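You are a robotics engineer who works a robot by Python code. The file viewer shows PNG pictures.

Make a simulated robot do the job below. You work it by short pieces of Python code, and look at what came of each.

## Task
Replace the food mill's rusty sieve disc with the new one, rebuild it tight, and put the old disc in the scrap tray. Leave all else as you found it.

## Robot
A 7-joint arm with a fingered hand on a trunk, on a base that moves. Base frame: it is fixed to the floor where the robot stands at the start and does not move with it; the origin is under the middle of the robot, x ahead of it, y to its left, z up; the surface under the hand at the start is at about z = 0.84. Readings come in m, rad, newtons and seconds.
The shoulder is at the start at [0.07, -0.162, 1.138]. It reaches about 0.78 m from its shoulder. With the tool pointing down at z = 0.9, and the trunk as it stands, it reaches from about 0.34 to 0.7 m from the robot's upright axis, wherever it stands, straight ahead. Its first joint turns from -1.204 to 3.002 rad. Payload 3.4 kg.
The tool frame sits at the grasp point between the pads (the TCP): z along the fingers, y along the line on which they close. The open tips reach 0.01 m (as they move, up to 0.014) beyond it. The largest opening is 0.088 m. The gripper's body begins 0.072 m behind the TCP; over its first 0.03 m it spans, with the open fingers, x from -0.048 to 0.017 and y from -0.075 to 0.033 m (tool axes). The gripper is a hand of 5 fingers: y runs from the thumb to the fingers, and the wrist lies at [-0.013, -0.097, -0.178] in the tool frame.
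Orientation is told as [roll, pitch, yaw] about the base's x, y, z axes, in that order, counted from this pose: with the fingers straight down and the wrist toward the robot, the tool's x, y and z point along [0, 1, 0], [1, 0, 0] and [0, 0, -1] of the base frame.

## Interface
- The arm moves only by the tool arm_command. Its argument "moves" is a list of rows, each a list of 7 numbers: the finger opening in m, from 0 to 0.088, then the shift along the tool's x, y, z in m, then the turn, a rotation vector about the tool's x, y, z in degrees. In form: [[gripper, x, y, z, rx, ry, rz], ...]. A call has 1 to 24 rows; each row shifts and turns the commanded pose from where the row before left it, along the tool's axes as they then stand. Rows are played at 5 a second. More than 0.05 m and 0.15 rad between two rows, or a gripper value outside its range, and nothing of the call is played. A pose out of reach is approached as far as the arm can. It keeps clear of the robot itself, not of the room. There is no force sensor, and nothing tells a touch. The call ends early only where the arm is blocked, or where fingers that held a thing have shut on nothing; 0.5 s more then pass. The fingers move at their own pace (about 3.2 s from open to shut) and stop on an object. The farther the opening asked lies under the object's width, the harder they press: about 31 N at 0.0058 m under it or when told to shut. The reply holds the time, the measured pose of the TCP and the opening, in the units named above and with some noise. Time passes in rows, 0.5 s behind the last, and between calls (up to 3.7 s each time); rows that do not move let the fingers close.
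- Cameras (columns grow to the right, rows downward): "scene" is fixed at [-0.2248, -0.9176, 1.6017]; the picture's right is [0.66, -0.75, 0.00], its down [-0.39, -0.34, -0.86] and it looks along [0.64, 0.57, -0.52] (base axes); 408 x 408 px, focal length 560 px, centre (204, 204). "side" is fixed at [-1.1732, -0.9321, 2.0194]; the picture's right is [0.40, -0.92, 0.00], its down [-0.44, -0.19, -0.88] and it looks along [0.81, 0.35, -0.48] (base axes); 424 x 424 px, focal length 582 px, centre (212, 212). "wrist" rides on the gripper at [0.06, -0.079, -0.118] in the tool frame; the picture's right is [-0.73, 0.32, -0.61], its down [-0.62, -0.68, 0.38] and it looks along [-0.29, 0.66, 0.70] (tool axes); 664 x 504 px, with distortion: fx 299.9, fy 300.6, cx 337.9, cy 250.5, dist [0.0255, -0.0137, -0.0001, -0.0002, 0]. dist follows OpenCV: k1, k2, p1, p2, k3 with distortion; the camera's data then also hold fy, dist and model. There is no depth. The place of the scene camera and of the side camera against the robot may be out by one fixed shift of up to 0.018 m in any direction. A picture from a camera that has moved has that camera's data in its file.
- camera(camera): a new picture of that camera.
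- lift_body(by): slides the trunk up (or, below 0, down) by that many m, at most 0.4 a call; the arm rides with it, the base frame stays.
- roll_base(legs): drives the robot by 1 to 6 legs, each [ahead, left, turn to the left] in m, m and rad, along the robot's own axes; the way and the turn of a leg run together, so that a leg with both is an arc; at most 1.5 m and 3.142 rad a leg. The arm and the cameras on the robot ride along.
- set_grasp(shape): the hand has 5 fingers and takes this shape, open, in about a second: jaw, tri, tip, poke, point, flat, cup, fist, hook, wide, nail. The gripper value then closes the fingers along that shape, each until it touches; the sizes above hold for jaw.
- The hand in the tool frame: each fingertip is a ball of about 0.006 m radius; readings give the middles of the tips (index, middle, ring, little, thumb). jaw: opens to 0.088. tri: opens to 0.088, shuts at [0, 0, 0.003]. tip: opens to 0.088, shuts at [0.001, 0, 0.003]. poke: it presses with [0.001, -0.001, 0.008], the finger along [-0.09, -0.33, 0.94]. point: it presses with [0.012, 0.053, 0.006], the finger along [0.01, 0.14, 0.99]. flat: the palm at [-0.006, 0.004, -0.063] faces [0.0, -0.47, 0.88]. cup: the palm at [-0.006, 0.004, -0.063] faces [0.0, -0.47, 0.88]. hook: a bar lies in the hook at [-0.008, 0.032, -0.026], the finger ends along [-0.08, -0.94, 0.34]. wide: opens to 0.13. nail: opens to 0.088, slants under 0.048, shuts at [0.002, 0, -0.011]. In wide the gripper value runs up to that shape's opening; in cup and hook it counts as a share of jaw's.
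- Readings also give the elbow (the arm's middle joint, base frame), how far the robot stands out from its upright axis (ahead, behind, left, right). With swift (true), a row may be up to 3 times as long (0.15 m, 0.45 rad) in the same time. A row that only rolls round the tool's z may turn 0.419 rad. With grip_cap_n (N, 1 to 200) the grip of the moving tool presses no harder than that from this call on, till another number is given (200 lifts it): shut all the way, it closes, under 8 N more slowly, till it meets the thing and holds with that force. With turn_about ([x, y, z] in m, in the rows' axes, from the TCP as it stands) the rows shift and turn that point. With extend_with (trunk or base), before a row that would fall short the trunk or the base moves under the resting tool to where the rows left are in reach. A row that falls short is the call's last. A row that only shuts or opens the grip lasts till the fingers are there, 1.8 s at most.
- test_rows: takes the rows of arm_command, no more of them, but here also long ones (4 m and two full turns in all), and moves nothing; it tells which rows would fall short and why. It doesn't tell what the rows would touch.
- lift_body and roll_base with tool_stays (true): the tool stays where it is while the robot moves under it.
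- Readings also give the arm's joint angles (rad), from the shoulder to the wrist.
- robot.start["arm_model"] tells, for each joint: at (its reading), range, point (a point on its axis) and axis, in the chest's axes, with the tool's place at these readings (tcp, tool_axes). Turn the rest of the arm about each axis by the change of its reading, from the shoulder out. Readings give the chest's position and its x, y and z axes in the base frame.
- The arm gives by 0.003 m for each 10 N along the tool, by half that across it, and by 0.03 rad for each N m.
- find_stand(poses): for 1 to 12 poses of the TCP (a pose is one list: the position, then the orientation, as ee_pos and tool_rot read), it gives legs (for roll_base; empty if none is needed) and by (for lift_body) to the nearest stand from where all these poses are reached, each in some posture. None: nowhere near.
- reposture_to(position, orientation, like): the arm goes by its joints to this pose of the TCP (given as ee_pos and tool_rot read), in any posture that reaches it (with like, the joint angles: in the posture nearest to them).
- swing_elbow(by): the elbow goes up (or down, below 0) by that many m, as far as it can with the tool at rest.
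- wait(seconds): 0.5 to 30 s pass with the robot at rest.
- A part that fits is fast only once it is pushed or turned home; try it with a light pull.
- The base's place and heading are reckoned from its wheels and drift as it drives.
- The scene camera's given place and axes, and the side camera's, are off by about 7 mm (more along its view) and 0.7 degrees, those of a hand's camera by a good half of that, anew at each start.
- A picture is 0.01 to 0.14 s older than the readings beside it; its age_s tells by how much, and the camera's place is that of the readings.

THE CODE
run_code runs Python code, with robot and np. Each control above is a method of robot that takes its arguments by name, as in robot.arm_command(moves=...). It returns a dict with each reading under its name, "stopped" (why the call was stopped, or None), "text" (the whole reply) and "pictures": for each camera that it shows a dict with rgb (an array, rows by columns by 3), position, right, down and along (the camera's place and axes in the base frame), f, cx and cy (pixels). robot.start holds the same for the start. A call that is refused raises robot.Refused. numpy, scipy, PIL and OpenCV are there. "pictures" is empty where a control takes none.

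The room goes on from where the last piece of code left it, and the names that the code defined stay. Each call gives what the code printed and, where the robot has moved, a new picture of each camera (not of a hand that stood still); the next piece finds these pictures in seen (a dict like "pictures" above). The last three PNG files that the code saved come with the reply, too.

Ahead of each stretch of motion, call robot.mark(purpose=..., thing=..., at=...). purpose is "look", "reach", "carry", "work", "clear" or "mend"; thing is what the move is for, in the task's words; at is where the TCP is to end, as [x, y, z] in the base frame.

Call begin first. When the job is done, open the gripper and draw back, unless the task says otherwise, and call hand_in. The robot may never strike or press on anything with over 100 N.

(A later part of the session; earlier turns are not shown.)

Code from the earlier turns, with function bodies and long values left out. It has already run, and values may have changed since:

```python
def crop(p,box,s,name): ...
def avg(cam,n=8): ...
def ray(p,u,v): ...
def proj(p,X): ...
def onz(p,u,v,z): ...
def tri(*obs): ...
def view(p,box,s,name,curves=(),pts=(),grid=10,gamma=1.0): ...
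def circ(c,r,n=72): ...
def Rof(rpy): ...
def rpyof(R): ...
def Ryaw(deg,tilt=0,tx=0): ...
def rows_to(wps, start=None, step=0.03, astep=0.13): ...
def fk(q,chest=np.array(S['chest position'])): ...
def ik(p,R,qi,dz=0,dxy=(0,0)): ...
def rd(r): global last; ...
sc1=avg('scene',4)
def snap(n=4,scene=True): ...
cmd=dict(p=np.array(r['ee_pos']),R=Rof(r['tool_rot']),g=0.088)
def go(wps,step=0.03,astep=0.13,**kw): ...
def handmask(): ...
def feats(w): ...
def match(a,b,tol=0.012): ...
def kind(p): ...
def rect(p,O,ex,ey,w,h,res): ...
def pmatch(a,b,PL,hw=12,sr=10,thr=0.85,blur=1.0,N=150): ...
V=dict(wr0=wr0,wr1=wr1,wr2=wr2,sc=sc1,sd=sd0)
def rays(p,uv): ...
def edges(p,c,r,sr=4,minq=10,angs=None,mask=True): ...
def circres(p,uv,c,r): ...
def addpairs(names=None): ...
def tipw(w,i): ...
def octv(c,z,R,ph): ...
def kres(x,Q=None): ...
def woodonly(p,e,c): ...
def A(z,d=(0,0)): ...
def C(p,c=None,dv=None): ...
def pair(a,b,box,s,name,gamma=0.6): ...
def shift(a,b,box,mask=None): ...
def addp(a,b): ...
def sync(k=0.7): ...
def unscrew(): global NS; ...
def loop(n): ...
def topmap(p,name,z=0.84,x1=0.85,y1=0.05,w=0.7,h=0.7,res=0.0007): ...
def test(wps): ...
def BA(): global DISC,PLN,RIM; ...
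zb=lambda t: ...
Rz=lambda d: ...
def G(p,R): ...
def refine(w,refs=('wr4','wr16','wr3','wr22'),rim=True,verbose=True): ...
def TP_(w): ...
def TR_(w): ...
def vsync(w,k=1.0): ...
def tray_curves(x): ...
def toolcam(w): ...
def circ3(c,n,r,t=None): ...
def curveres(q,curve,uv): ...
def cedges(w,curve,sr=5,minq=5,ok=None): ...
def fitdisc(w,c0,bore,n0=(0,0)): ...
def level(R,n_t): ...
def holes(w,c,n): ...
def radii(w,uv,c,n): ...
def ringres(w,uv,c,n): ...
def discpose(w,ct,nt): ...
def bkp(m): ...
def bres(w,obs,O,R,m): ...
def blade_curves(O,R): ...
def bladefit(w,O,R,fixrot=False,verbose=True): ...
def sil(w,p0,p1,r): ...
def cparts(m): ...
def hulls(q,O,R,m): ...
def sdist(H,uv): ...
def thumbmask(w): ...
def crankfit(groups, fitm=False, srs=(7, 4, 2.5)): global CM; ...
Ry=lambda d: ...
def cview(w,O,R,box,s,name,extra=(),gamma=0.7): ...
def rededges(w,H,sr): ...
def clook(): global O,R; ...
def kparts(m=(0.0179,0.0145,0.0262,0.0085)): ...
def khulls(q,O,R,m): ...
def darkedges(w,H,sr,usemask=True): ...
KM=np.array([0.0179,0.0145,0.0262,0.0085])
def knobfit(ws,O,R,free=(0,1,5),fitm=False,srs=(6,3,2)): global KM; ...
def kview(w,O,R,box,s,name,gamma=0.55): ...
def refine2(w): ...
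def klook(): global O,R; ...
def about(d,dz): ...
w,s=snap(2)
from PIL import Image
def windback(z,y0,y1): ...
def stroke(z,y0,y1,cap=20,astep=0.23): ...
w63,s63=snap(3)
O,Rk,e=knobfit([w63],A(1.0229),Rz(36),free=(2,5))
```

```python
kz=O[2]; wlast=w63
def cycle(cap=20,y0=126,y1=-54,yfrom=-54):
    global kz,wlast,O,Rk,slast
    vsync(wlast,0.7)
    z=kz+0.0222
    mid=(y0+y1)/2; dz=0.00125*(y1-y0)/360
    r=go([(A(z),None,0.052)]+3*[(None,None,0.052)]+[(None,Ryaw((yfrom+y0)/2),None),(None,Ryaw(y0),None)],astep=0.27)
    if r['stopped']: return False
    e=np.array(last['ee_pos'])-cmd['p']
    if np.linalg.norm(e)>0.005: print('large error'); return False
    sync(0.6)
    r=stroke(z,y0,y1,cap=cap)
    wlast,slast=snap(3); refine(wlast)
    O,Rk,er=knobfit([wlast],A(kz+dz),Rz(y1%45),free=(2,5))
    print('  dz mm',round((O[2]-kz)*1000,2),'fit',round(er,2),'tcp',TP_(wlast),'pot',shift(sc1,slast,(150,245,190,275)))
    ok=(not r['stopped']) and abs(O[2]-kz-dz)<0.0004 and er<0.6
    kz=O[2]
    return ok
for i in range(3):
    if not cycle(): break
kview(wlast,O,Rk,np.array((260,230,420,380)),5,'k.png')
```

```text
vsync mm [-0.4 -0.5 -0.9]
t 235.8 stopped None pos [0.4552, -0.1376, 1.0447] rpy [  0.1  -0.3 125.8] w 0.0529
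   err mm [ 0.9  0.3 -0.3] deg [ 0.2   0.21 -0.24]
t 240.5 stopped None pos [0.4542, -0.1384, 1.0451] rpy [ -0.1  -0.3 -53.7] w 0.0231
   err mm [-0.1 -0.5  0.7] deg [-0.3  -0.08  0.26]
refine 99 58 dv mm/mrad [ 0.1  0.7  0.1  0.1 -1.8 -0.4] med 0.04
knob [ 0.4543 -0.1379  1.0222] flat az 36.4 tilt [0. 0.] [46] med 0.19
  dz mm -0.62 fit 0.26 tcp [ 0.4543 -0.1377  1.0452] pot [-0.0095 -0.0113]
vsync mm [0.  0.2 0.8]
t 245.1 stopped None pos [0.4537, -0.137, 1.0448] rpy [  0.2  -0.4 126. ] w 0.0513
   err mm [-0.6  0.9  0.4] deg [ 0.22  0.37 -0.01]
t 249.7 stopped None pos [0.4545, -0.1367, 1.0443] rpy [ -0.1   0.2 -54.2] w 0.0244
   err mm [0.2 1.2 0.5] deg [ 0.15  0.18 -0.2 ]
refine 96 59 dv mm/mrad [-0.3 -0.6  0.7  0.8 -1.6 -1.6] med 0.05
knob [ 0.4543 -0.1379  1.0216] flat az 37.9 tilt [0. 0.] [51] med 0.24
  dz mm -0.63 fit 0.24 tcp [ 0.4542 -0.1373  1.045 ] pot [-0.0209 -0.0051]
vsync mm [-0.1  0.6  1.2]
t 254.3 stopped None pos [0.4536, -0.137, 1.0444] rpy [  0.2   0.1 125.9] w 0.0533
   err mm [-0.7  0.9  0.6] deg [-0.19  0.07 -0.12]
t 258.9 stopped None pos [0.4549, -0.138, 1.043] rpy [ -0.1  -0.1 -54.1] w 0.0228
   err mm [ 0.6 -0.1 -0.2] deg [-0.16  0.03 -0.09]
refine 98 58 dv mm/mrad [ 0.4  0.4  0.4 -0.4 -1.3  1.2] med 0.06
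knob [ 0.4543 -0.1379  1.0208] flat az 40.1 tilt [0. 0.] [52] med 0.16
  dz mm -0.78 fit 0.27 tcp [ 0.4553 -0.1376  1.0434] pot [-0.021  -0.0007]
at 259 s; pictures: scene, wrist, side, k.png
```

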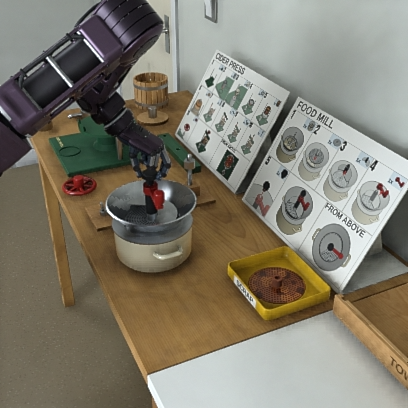

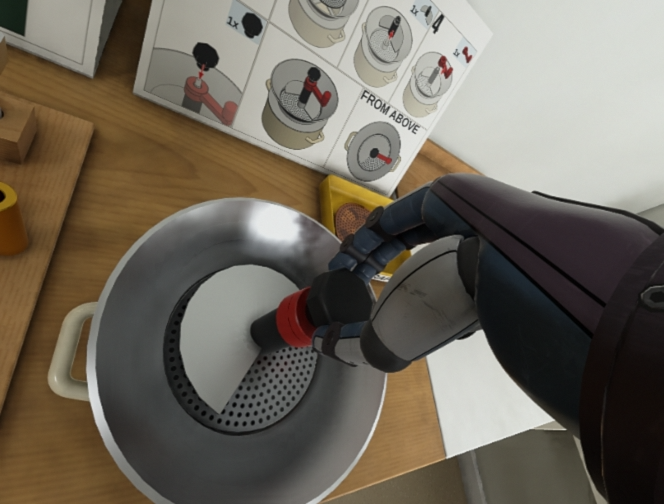

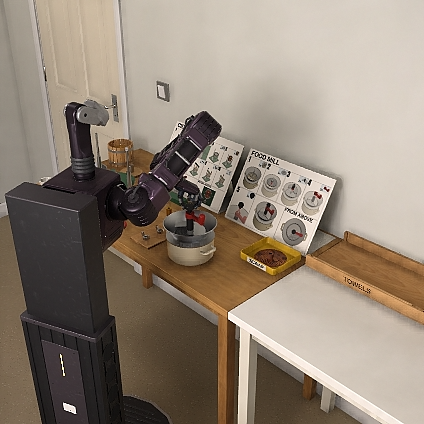

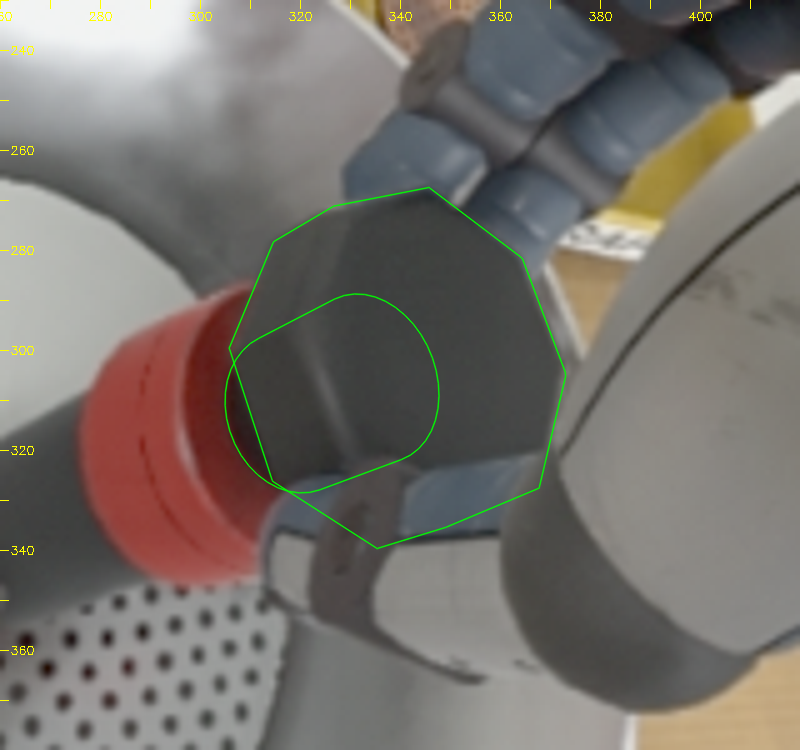

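```python
if cycle(y0=128,y1=-52,yfrom=-54):
    cycle(cap=24,y0=128,y1=-52,yfrom=-52)
kview(wlast,O,Rk,np.array((260,230,420,380)),5,'k.png')
pair(sc1,slast,(130,160,175,215),12,'p.png')
```

```text
vsync mm [1.  0.3 0.2]
t 263.5 stopped None pos [0.4533, -0.1389, 1.0445] rpy [ -0.2   0.1 127.9] w 0.0528
   err mm [-1.  -1.   1.5] deg [ 0.1  -0.22 -0.06]
t 268.0 stopped None pos [0.4554, -0.1387, 1.0418] rpy [  0.   -0.1 -52.2] w 0.0224
   err mm [ 1.1 -0.8 -0.6] deg [-0.09 -0.07 -0.2 ]
refine 100 60 dv mm/mrad [-0.3  1.4  0.3  0.8 -0.3  1. ] med 0.05
knob [ 0.4543 -0.1379  1.0203] flat az 40.6 tilt [0. 0.] [50] med 0.22
  dz mm -0.47 fit 0.31 tcp [ 0.4551 -0.1373  1.0421] pot [-0.0158 -0.0067]
vsync mm [ 0.8  0.6 -0.3]
t 272.5 stopped None pos [0.4525, -0.1394, 1.0432] rpy [  0.2  -0.3 128.1] w 0.0517
   err mm [-1.8 -1.5  0.7] deg [0.12 0.31 0.06]
t 277.2 stopped None pos [0.454, -0.1384, 1.0414] rpy [  0.    0.1 -51.9] w 0.0222
   err mm [-0.3 -0.5 -0.5] deg [0.09 0.07 0.15]
refine 100 62 dv mm/mrad [ 0.1  0.1  0.7 -0.5 -3.2  0.9] med 0.05
knob [ 0.4543 -0.1379  1.0197] flat az 43.7 tilt [0. 0.] [60] med 0.25
  dz mm -0.6 fit 0.32 tcp [ 0.4541 -0.1383  1.0421] pot [-0.018  -0.0108]
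at 277 s; pictures: scene, wrist, side, k.png, p.png
```

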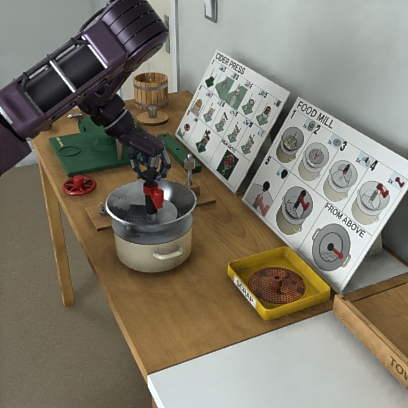

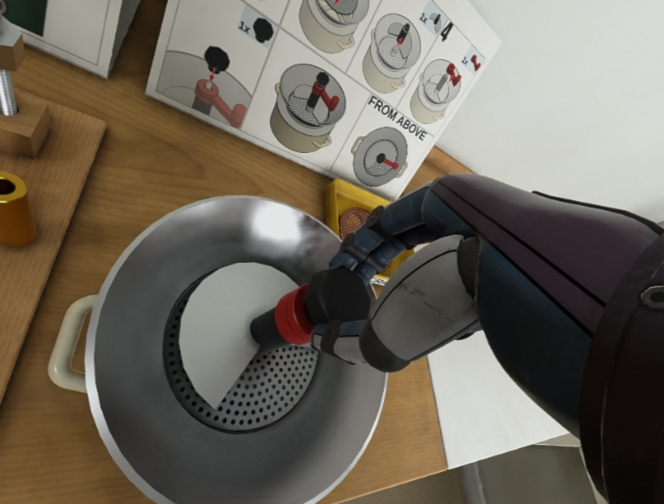

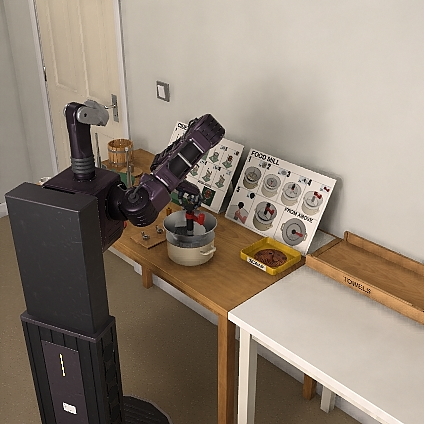

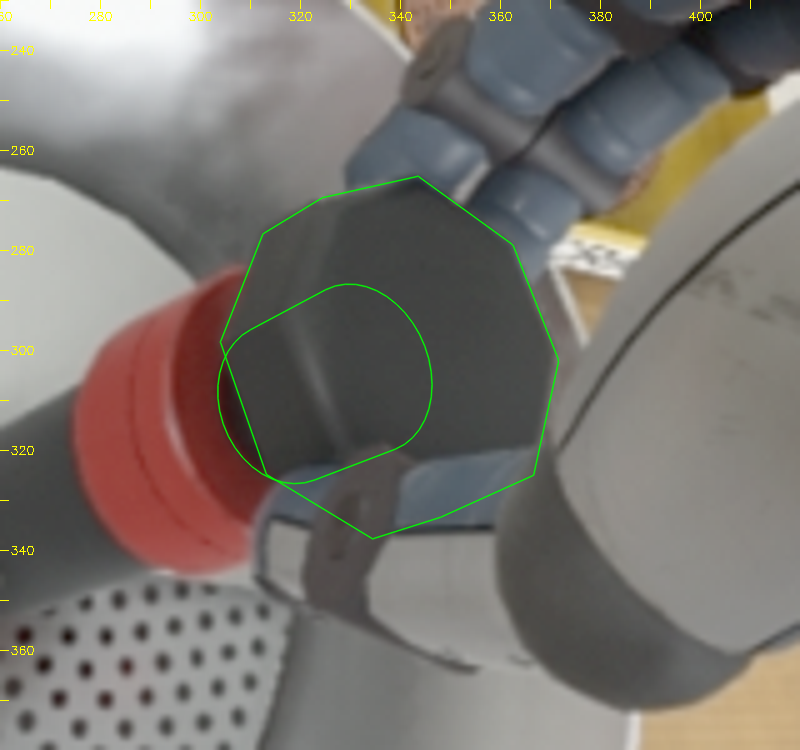

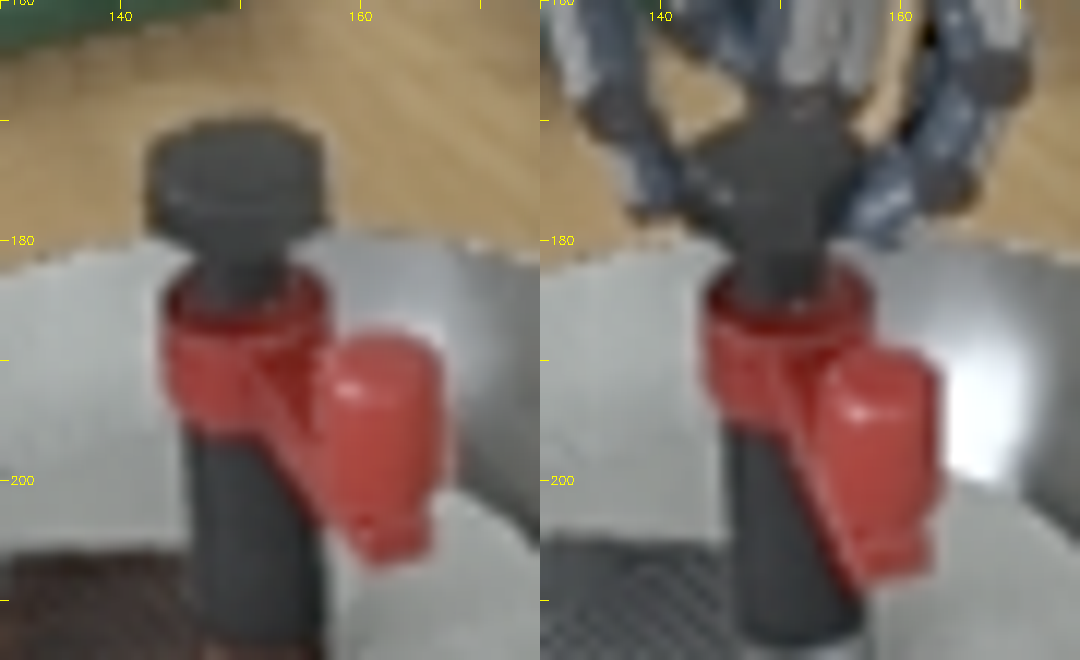

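```python
vsync(wlast,0.7)
z=1.0415
r=go([(A(z),None,0.052)]+3*[(None,None,0.052)]+[(None,Ryaw(40),None),(None,Ryaw(131),None)],astep=0.27)
sync(0.6)
r=stroke(z,131,31,cap=30,astep=0.2)
def check(yaw,zg):
    w,s=snap(3); refine(w)
    O,Rk,er=knobfit([w],A(zg),Rz((yaw+4)%45),free=(2,5))
    print('fit',round(er,2),'hand yaw mod45',round(np.degrees(last['tool_rot'][2])%45,1),'tcp',TP_(w),'pot',shift(sc1,s,(150,245,190,275)))
    kview(w,O,Rk,np.array((260,230,420,380)),5,'k.png')
    pair(sc1,s,(130,160,175,215),12,'p.png')
    return w,s,O,Rk
w70,s70,O,Rk=check(31,1.0193)
```

```text
vsync mm [-0.2 -0.4  0.2]
t 281.8 stopped None pos [0.4539, -0.1382, 1.0416] rpy [  0.2   0.  131. ] w 0.053
   err mm [-0.4 -0.3  0.1] deg [-0.15  0.17  0.04]
t 285.6 stopped None pos [0.4573, -0.1399, 1.0408] rpy [ 0.1 -0.2 30.7] w 0.0184
   err mm [ 3.  -2.  -0.4] deg [ 0.14 -0.12 -0.35]
refine 57 61 dv mm/mrad [-0.6 -0.7  0.2 -3.8 -1.8  2. ] med 0.03
knob [ 0.4543 -0.1379  1.0193] flat az 8.1 tilt [0. 0.] [59] med 0.25
fit 0.29 hand yaw mod45 30.7 tcp [ 0.4567 -0.1406  1.041 ] pot [ 0.     -0.0526]
at 286 s; pictures: scene, wrist, side, k.png, p.png
```

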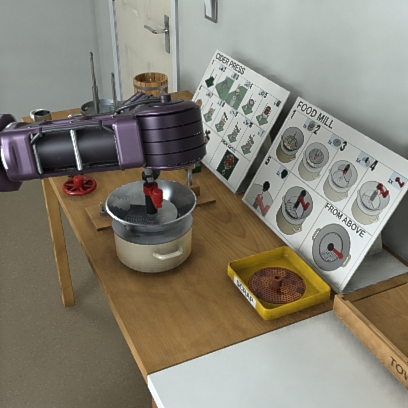

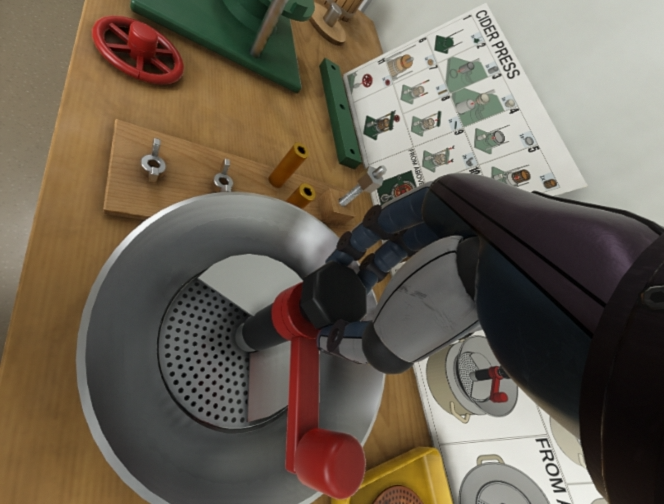

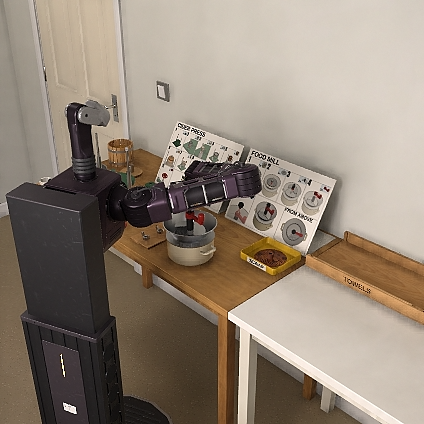

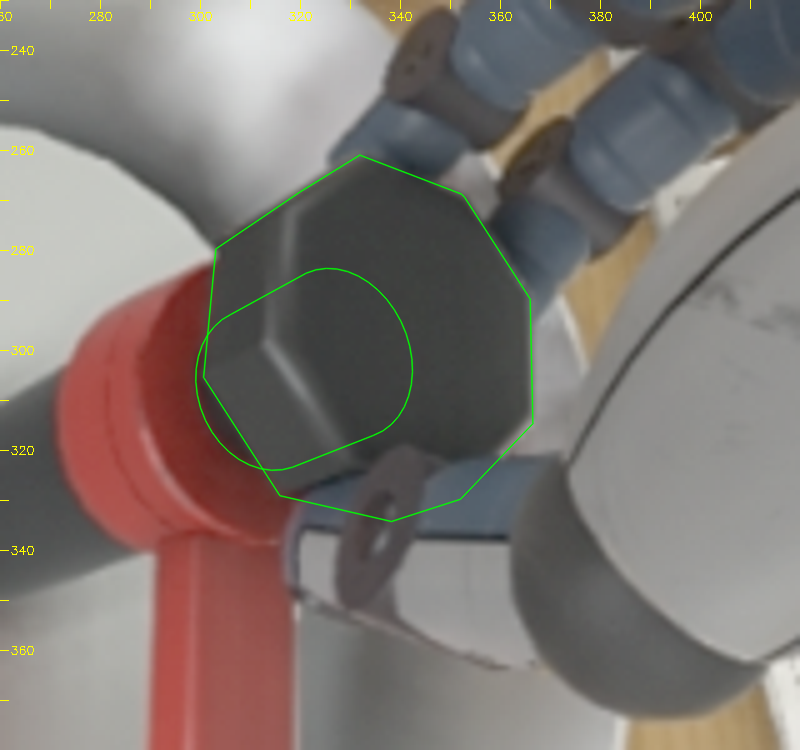

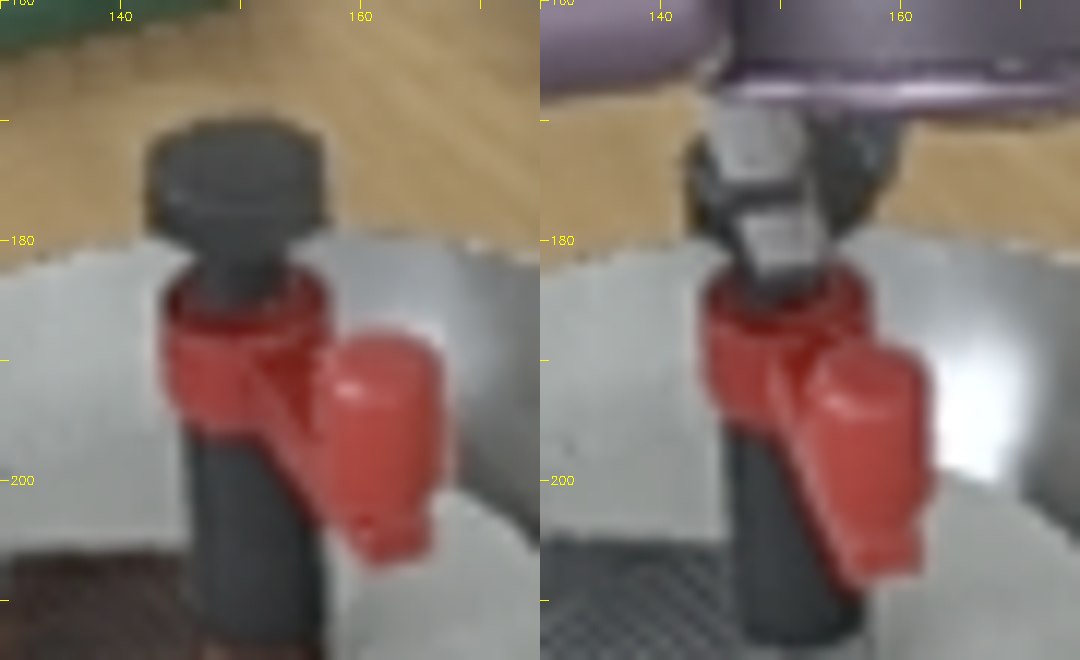

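```python
print(last['text'])
tips=np.array(last['fingertips']); Pw=TP_(w70)+tips@TR_(w70).T
for i in (0,1,4):
    d=Pw[i]-A(0); print(i,'r',np.hypot(d[0],d[1]).round(4),'az',np.degrees(np.arctan2(d[1],d[0])).round(1),'z',Pw[i][2].round(4))
print('before')
Pw=TP_(wlast)+wlast['tips']@TR_(wlast).T
for i in (0,1,4):
    d=Pw[i]-A(0); print(i,'r',np.hypot(d[0],d[1]).round(4),'az',np.degrees(np.arctan2(d[1],d[0])).round(1),'z',Pw[i][2].round(4))
print(KM)
knobfit([w70],O,Rk,free=(0,1,2,5))
print([k for k in V])
```

```text
time: 285.6
ee_pos: [0.4573, -0.1399, 1.0408]
tool_rot: [0.001, -0.003, 0.535]
width: 0.0184
shape: tri
fingertips: [[0.0094, 0.0181, 0.0041], [-0.0091, 0.0147, 0.0027], [-0.0208, -0.0038, -0.0545], [-0.0309, -0.0049, -0.0585], [-0.0035, -0.0206, 0.0017]]
joint angles: [1.937, 1.023, -2.093, 2.206, 1.108, -0.799, 0.852]
elbow: [0.2452, -0.4127, 1.2896]
joints allow a turn about the tool's z of: [2.443, -2.094]
trunk travel left (down, up): [-0.725, 0.215]
robot x, y, heading: [-0.0016, -0.0001, -0.001]
stands out: [0.506, 0.261, 0.261, 0.486]
chest position: [0.0015, -0.0031, 1.2384]
chest axes: [[1.0, -0.0001, -0.0012], [0.0001, 1.0, 0.0034], [0.0012, -0.0034, 1.0]]
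0 r 0.0197 az 48.0 z 1.0369
1 r 0.02 az -8.7 z 1.0383
4 r 0.0211 az -129.6 z 1.0392
before
0 r 0.0206 az -31.7 z 1.0383
1 r 0.0204 az -71.0 z 1.0394
4 r 0.0204 az 128.5 z 1.0405
[0.0177 0.0148 0.0267 0.009 ]
knob [ 0.4543 -0.1377  1.0193] flat az 6.9 tilt [0. 0.] [60] med 0.18
['wr0', 'wr1', 'wr2', 'sc', 'sd', 'wr3', 'wr4', 'wr5', 'wr7', 'wr11', 'wr12', 'wr15', 'wr16', 'wr20', 'wr21', 'wr22']
at 286 s; pictures: none, as the robot has not moved
```

```python
z=1.0405
r=go([(None,None,0.048)]+3*[(None,None,0.048)]+[(None,Ryaw(54),None)],astep=0.2)
w71,s71=snap(3); refine(w71)
O,Rk,er=knobfit([w71],A(1.0193),Rz(5),free=(2,5)); print(er,TP_(w71))
knobfit([w71],O,Rk,free=(0,1,2,5))
kview(w71,O,Rk,np.array((260,230,420,380)),5,'k.png')
print(last['fingertips'])
```

```text
t 288.3 stopped None pos [0.4551, -0.1372, 1.0419] rpy [ 0.1  0.1 53.9] w 0.0484
   err mm [0.8 0.7 0.7] deg [-0.01  0.08 -0.14]
refine 32 67 dv mm/mrad [ 0.3 -0.6 -0.1 -2.  -2.5 -0.5] med 0.09
knob [ 0.4543 -0.1379  1.0195] flat az 9.2 tilt [0. 0.] [73] med 0.22
0.2586639878585822 [ 0.4554 -0.1378  1.0418]
knob [ 0.4543 -0.1377  1.0195] flat az 9.4 tilt [0. 0.] [73] med 0.22
[[0.0079, 0.0301, 0.003], [-0.007, 0.0301, 0.0027], [-0.0212, -0.0059, -0.0475], [-0.0299, -0.008, -0.0512], [-0.0003, -0.0312, 0.002]]
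at 288 s; pictures: scene, wrist, side, k.png
```

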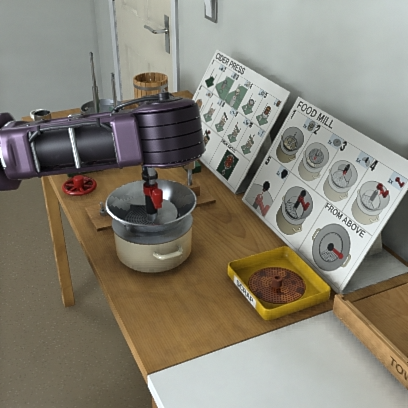

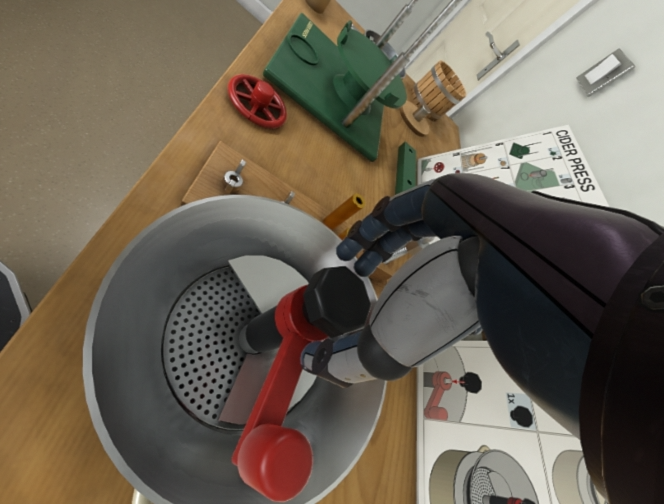

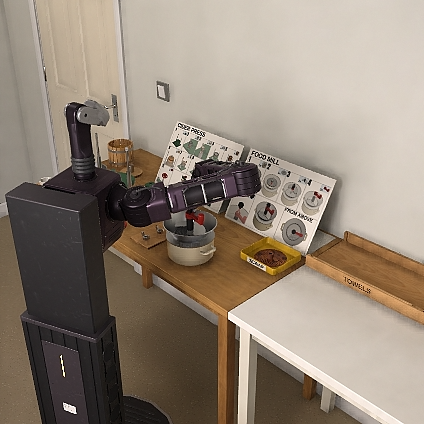

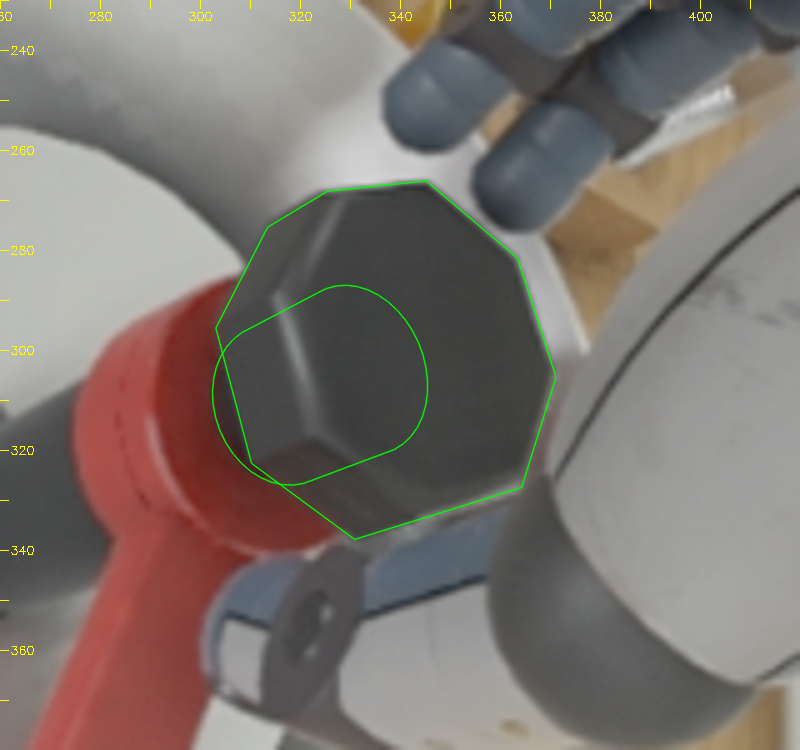

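```python
vsync(w71,0.8)
def KP(yaw,z,xo=-0.001): 
    R=Ryaw(yaw); return A(z)-xo*R[:,0],R
def tipsrep(w):
    Pw=TP_(w)+w['tips']@TR_(w).T
    for i in (0,1,4):
        d=Pw[i]-A(0); print('  tip',i,w['tips'][i],'r',np.hypot(d[0],d[1]).round(4),'az',np.degrees(np.arctan2(d[1],d[0])).round(1),'z',Pw[i][2].round(4))
    R=TR_(w); print('  yaw(vis)',np.degrees(np.arctan2(R[1,1],R[0,1])).round(2),'pos err',((TP_(w)-cmd['p'])*1000).round(1))
z=1.0424
r=go([(*KP(54,z),0.04),(None,None,0.0),(None,None,0.0),(*KP(19,z),None)],astep=0.11,grip_cap_n=22)
w72,s72,O,Rk=check(19,1.0193); tipsrep(w72)
```

```text
vsync mm [1.1 0.1 0.6]
t 291.4 stopped None pos [0.4555, -0.1365, 1.0422] rpy [ 0.2  0.1 18.7] w 0.0267
   err mm [ 1.5  0.5 -0.2] deg [ 0.14  0.11 -0.32]
refine 57 62 dv mm/mrad [-1.7 -0.2  0.7 -2.9  0.2  1.4] med 0.04
knob [ 0.4543 -0.1379  1.0194] flat az 22.1 tilt [0. 0.] [45] med 0.21
fit 0.22 hand yaw mod45 18.7 tcp [ 0.4538 -0.1367  1.0429] pot [-0.0314 -0.0521]
  tip 0 [0.0072 0.0191 0.0032] r 0.0208 az 42.8 z 1.0397
  tip 1 [-0.0077  0.0202  0.0034] r 0.0211 az 1.1 z 1.0395
  tip 4 [-0.0011 -0.021   0.0016] r 0.0211 az -161.7 z 1.0414
  yaw(vis) 18.76 pos err [-0.2  0.2  0.5]
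at 291 s; pictures: scene, wrist, side, k.png, p.png
```

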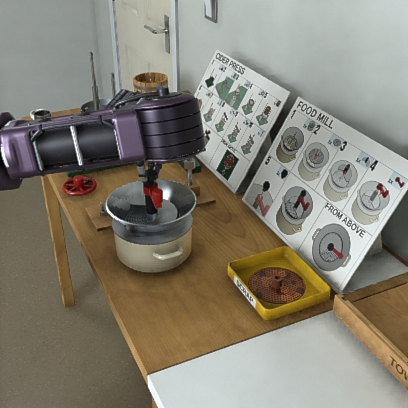

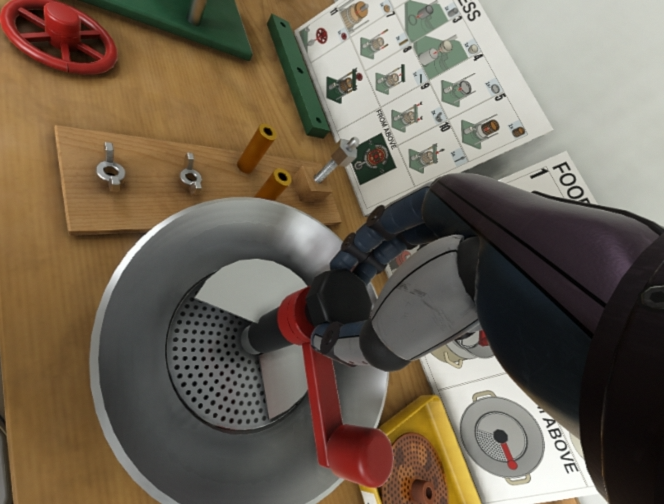

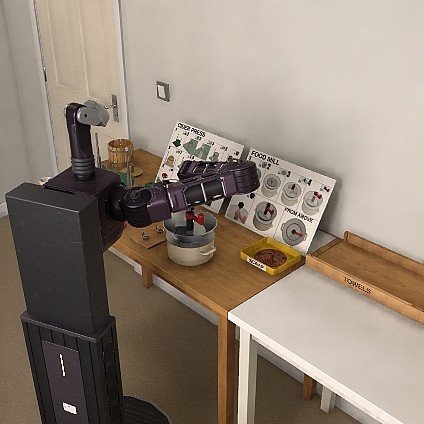

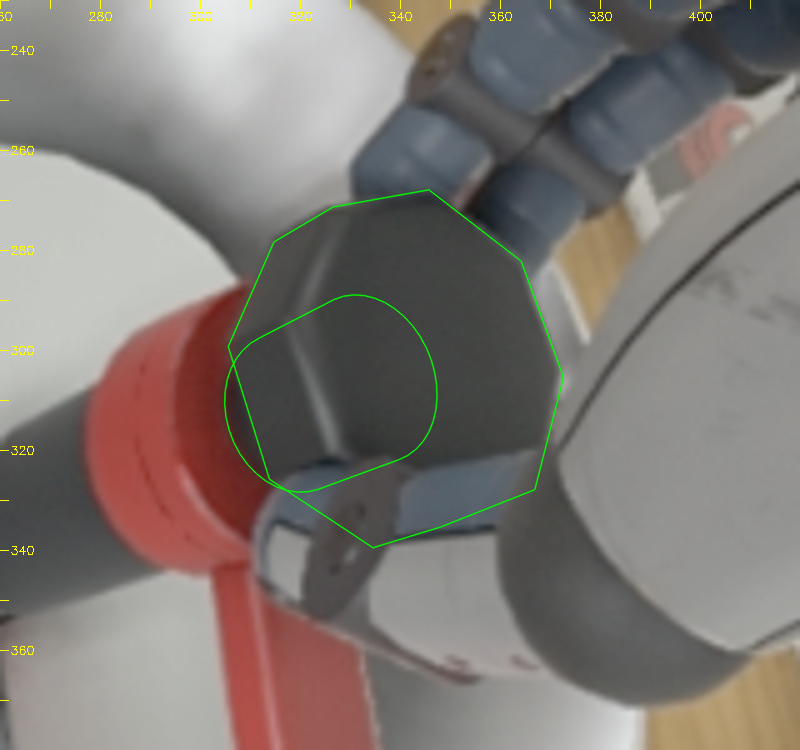

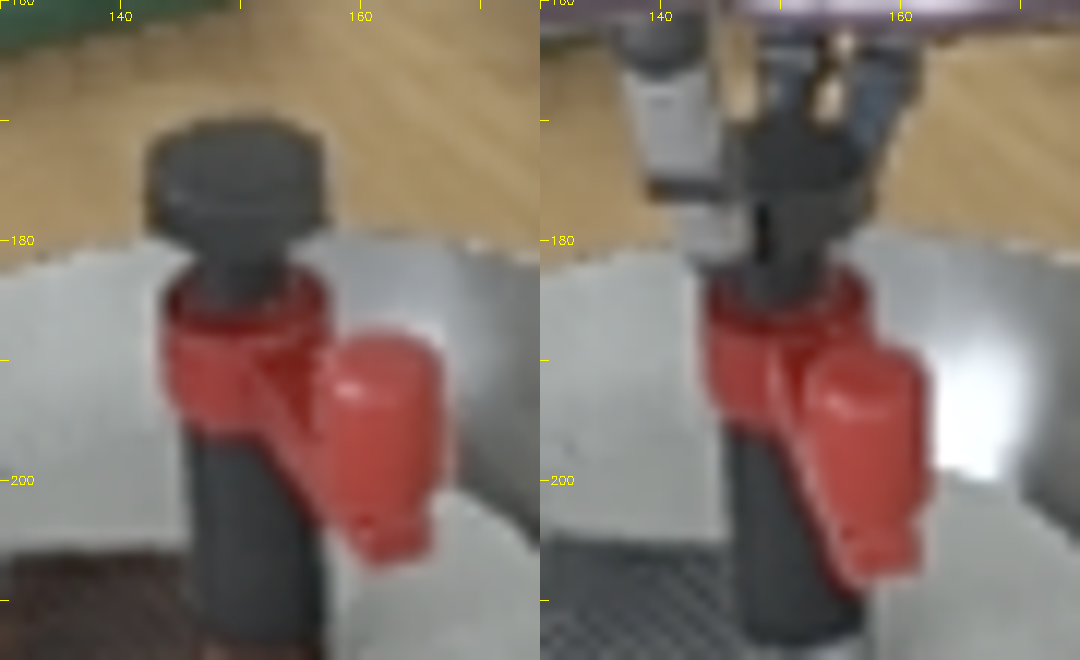

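```python
r=go([(*KP(-16,1.0422),None)],astep=0.11,grip_cap_n=22)
w73,s73,O,Rk=check(-16,1.0193); tipsrep(w73)
```

```text
t 293.0 stopped None pos [0.4539, -0.1378, 1.0433] rpy [ -0.2  -0.1 -16.1] w 0.0264
   err mm [-0.7 -0.9  1.1] deg [-0.24  0.01 -0.1 ]
refine 94 58 dv mm/mrad [ 0.8  1.1 -0.6  0.9 -1.1  2.1] med 0.05
knob [ 0.4543 -0.1379  1.0193] flat az 29.7 tilt [0. 0.] [56] med 0.24
fit 0.23 hand yaw mod45 28.9 tcp [ 0.4547 -0.1367  1.0427] pot [-0.0706 -0.0449]
  tip 0 [0.0072 0.0191 0.0032] r 0.0209 az 7.9 z 1.0395
  tip 1 [-0.0084  0.0183  0.002 ] r 0.0197 az -37.3 z 1.0407
  tip 4 [ 0.0002 -0.0207  0.0012] r 0.0207 az 160.0 z 1.0414
  yaw(vis) -15.98 pos err [0.1 0.3 0.5]
at 293 s; pictures: scene, wrist, side, k.png, p.png
```

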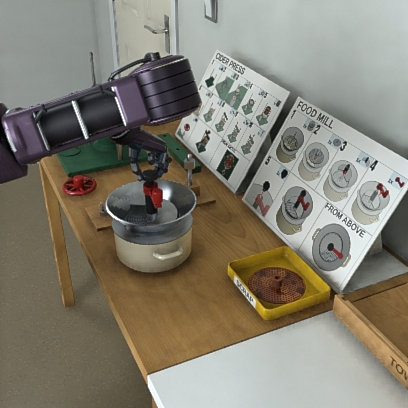

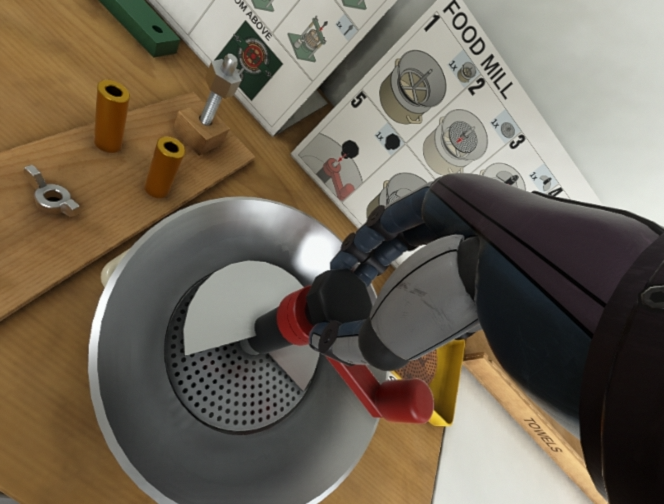

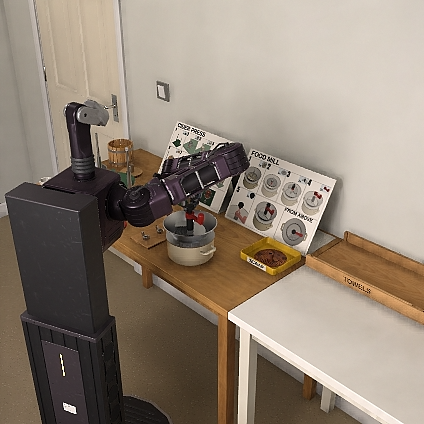

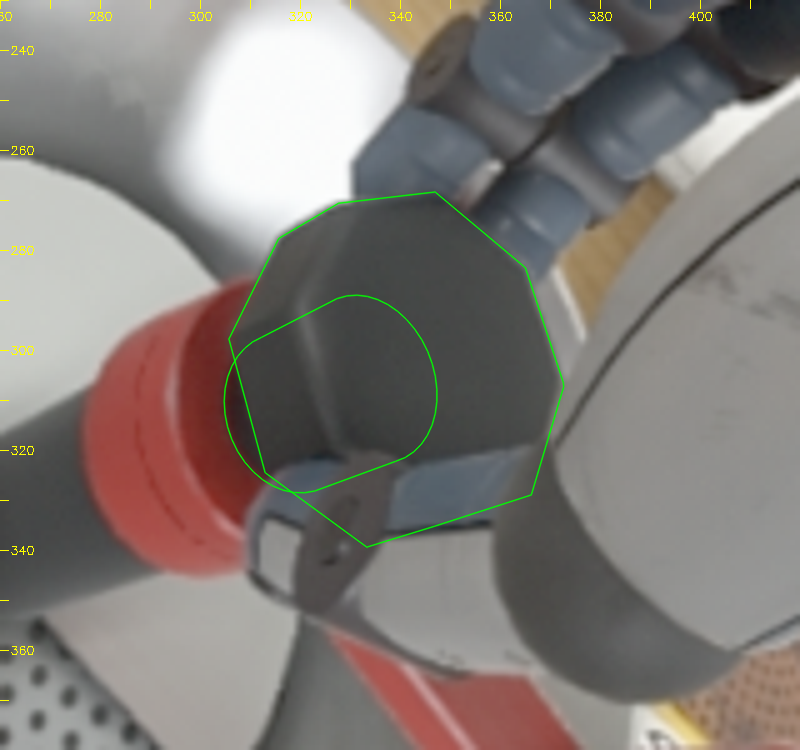

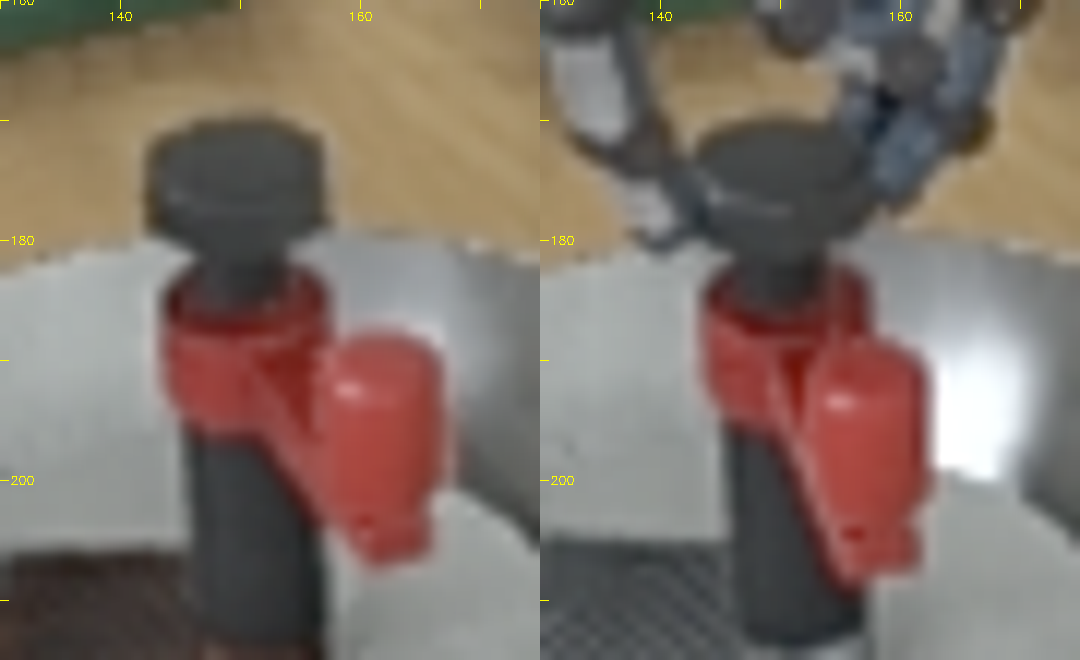

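```python
r=go([(*KP(-51,1.0421),None)],astep=0.11,grip_cap_n=22)
w74,s74,O,Rk=check(-51,1.0192); tipsrep(w74); print(last['text'])
```

```text
t 294.7 stopped None pos [0.4572, -0.1349, 1.0429] rpy [  0.    0.2 -50.8] w 0.0239
   err mm [2.1 2.4 0.8] deg [0.18 0.14 0.24]
refine 100 56 dv mm/mrad [-1.1 -1.3 -0.2  0.3 -2.   0.3] med 0.04
knob [ 0.4543 -0.1379  1.0191] flat az 3.3 tilt [0. 0.] [59] med 0.24
fit 0.23 hand yaw mod45 39.2 tcp [ 0.4561 -0.1362  1.0427] pot [-0.0124 -0.0158]
  tip 0 [0.0074 0.0187 0.0036] r 0.0209 az -22.7 z 1.0391
  tip 1 [-0.007   0.0205  0.0034] r 0.0208 az -63.4 z 1.0392
  tip 4 [-0.0038 -0.0205  0.0016] r 0.0208 az 133.0 z 1.0412
  yaw(vis) -50.74 pos err [1.  1.1 0.6]
time: 294.7
ee_pos: [0.4572, -0.1349, 1.0429]
tool_rot: [0.0, 0.004, -0.886]
width: 0.0239
shape: tri
fingertips: [[0.0074, 0.0187, 0.0036], [-0.007, 0.0205, 0.0034], [-0.0211, -0.0045, -0.0551], [-0.0305, -0.0041, -0.0602], [-0.0038, -0.0205, 0.0016]]
joint angles: [2.196, 0.375, -2.414, 2.135, 1.372, -1.306, 2.525]
elbow: [0.3218, -0.256, 1.3913]
joints allow a turn about the tool's z of: [1.047, -1.571]
trunk travel left (down, up): [-0.725, 0.215]
robot x, y, heading: [-0.0015, -0.0001, -0.001]
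stands out: [0.495, 0.261, 0.261, 0.329]
chest position: [0.0011, -0.002, 1.2386]
chest axes: [[1.0, 0.0001, -0.001], [-0.0001, 1.0, 0.001], [0.001, -0.001, 1.0]]
at 295 s; pictures: scene, wrist, side, k.png, p.png
```

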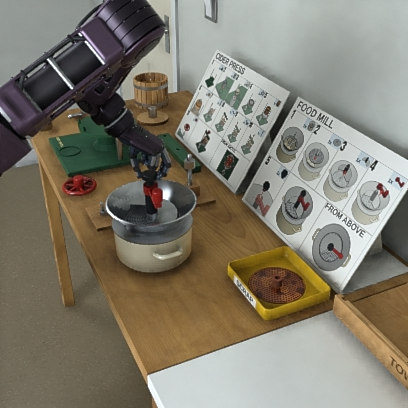

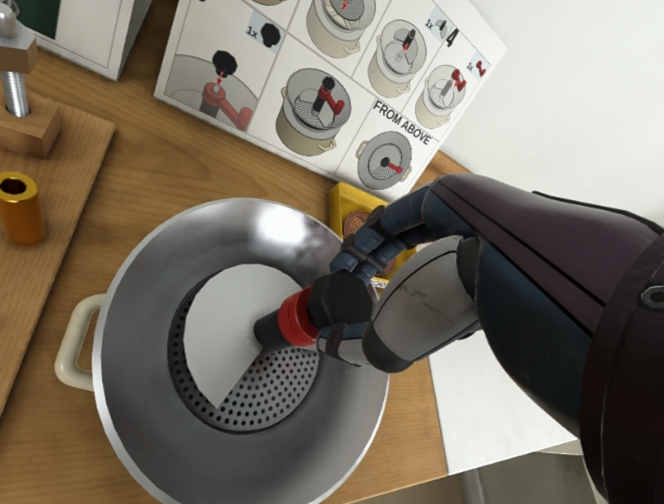

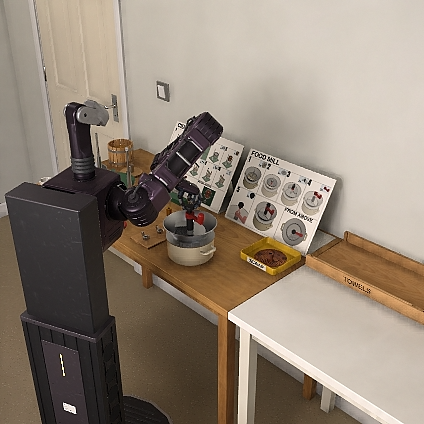

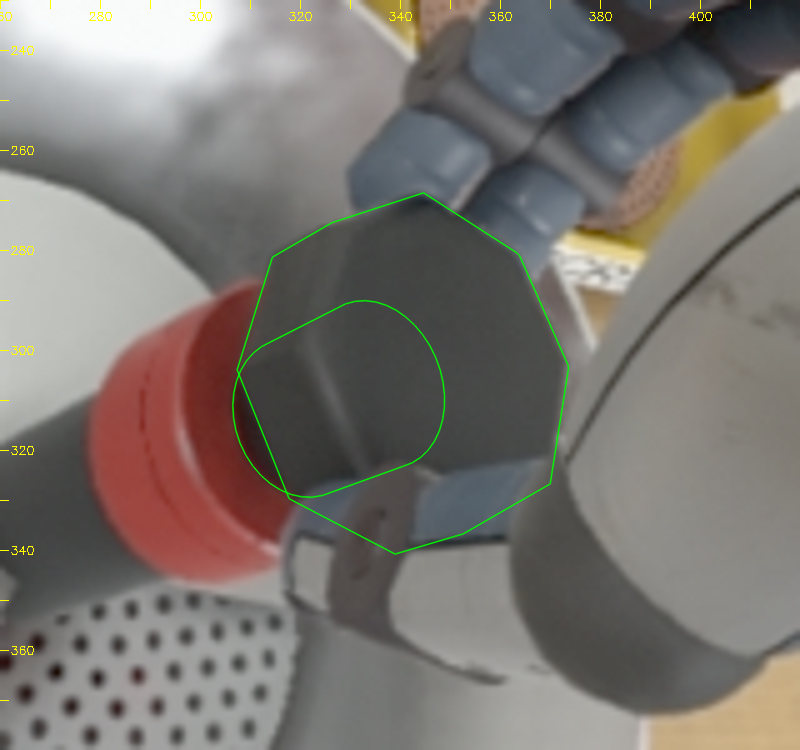

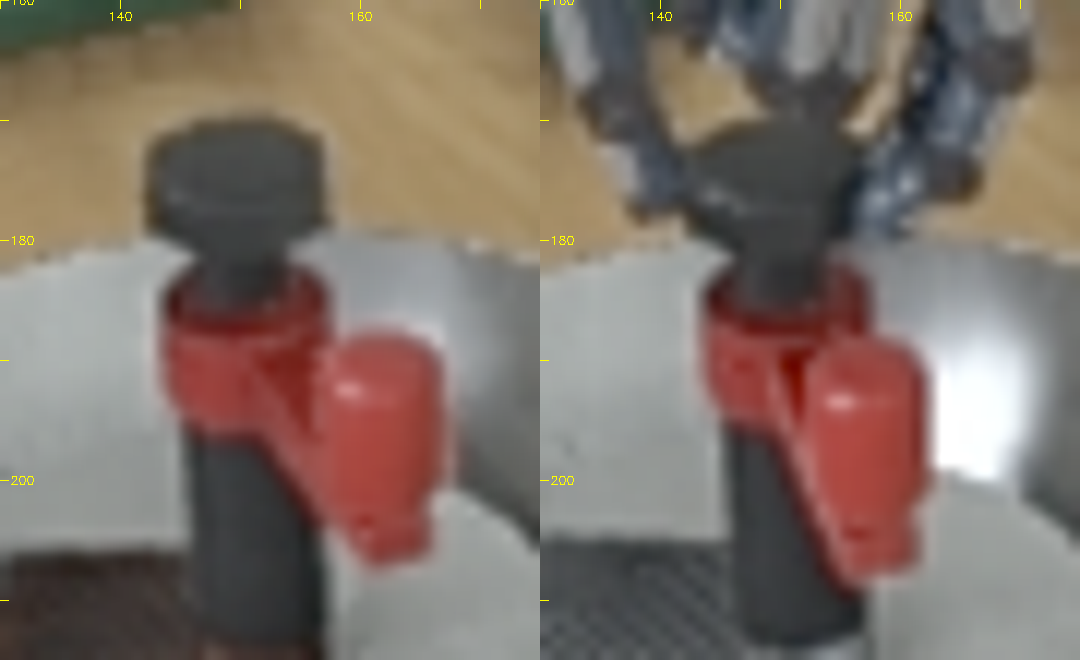

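```python
z=1.0421
r=go([(None,None,0.05)]+3*[(None,None,0.05)]+[(*KP(49,z),None)],astep=0.25)
w75,s75=snap(3); refine(w75)
O,Rk,er=knobfit([w75],A(1.0191),Rz(3),free=(2,5)); print(er,TP_(w75))
vsync(w75,0.8)
r=go([(*KP(49,z),0.04),(None,None,0.0),(None,None,0.0),(*KP(21,z),None)],astep=0.1,grip_cap_n=23)
w76,s76,O,Rk=check(21,1.0191); tipsrep(w76)
for g in (0,15,30): print(knobfit([w76],A(1.0191),Rz(g),free=(2,5))[2])
```

```text
t 298.2 stopped None pos [0.4526, -0.1374, 1.0426] rpy [ 0.1  0.  49. ] w 0.05
   err mm [-0.9 -0.2  0.5] deg [0.04 0.04 0.05]
refine 28 65 dv mm/mrad [ 0.6  0.4 -0.6 -2.4 -0.4 -1. ] med 0.06
knob [ 0.4543 -0.1379  1.0192] flat az 4.0 tilt [0. 0.] [67] med 0.25
0.2541022081619106 [ 0.4532 -0.137   1.042 ]
vsync mm [-0.4  0.2 -0.1]
t 301.1 stopped None pos [0.4523, -0.136, 1.0425] rpy [ 0.3  0.1 21.9] w 0.0226
   err mm [-1.6  1.   0.4] deg [0.3  0.18 0.94]
refine 52 61 dv mm/mrad [ 0.4  0.1 -0.  -2.9 -2.7 -1.3] med 0.03
knob [ 0.4543 -0.1379  1.0191] flat az 36.1 tilt [0. 0.] [54] med 0.06
fit 0.18 hand yaw mod45 21.9 tcp [ 0.4527 -0.1359  1.0425] pot [-0.0332 -0.0481]
  tip 0 [0.0097 0.0174 0.0027] r 0.0206 az 58.1 z 1.0398
  tip 1 [-0.0071  0.0202  0.0033] r 0.02 az 8.5 z 1.0391
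  tip 4 [-0.0051 -0.0204  0.0025] r 0.0213 az -151.1 z 1.0399
  yaw(vis) 21.87 pos err [-1.3  1.1  0.4]
knob [ 0.4543 -0.1379  1.0191] flat az 36.2 tilt [0. 0.] [54] med 0.13
0.17798787832730223
knob [ 0.4543 -0.1379  1.0191] flat az 36.2 tilt [0. 0.] [54] med 0.13
0.18689658648350374
knob [ 0.4543 -0.1379  1.0191] flat az 36.2 tilt [0. 0.] [54] med 0.06
0.17410279259023165
at 301 s; pictures: scene, wrist, side, k.png, p.png
```

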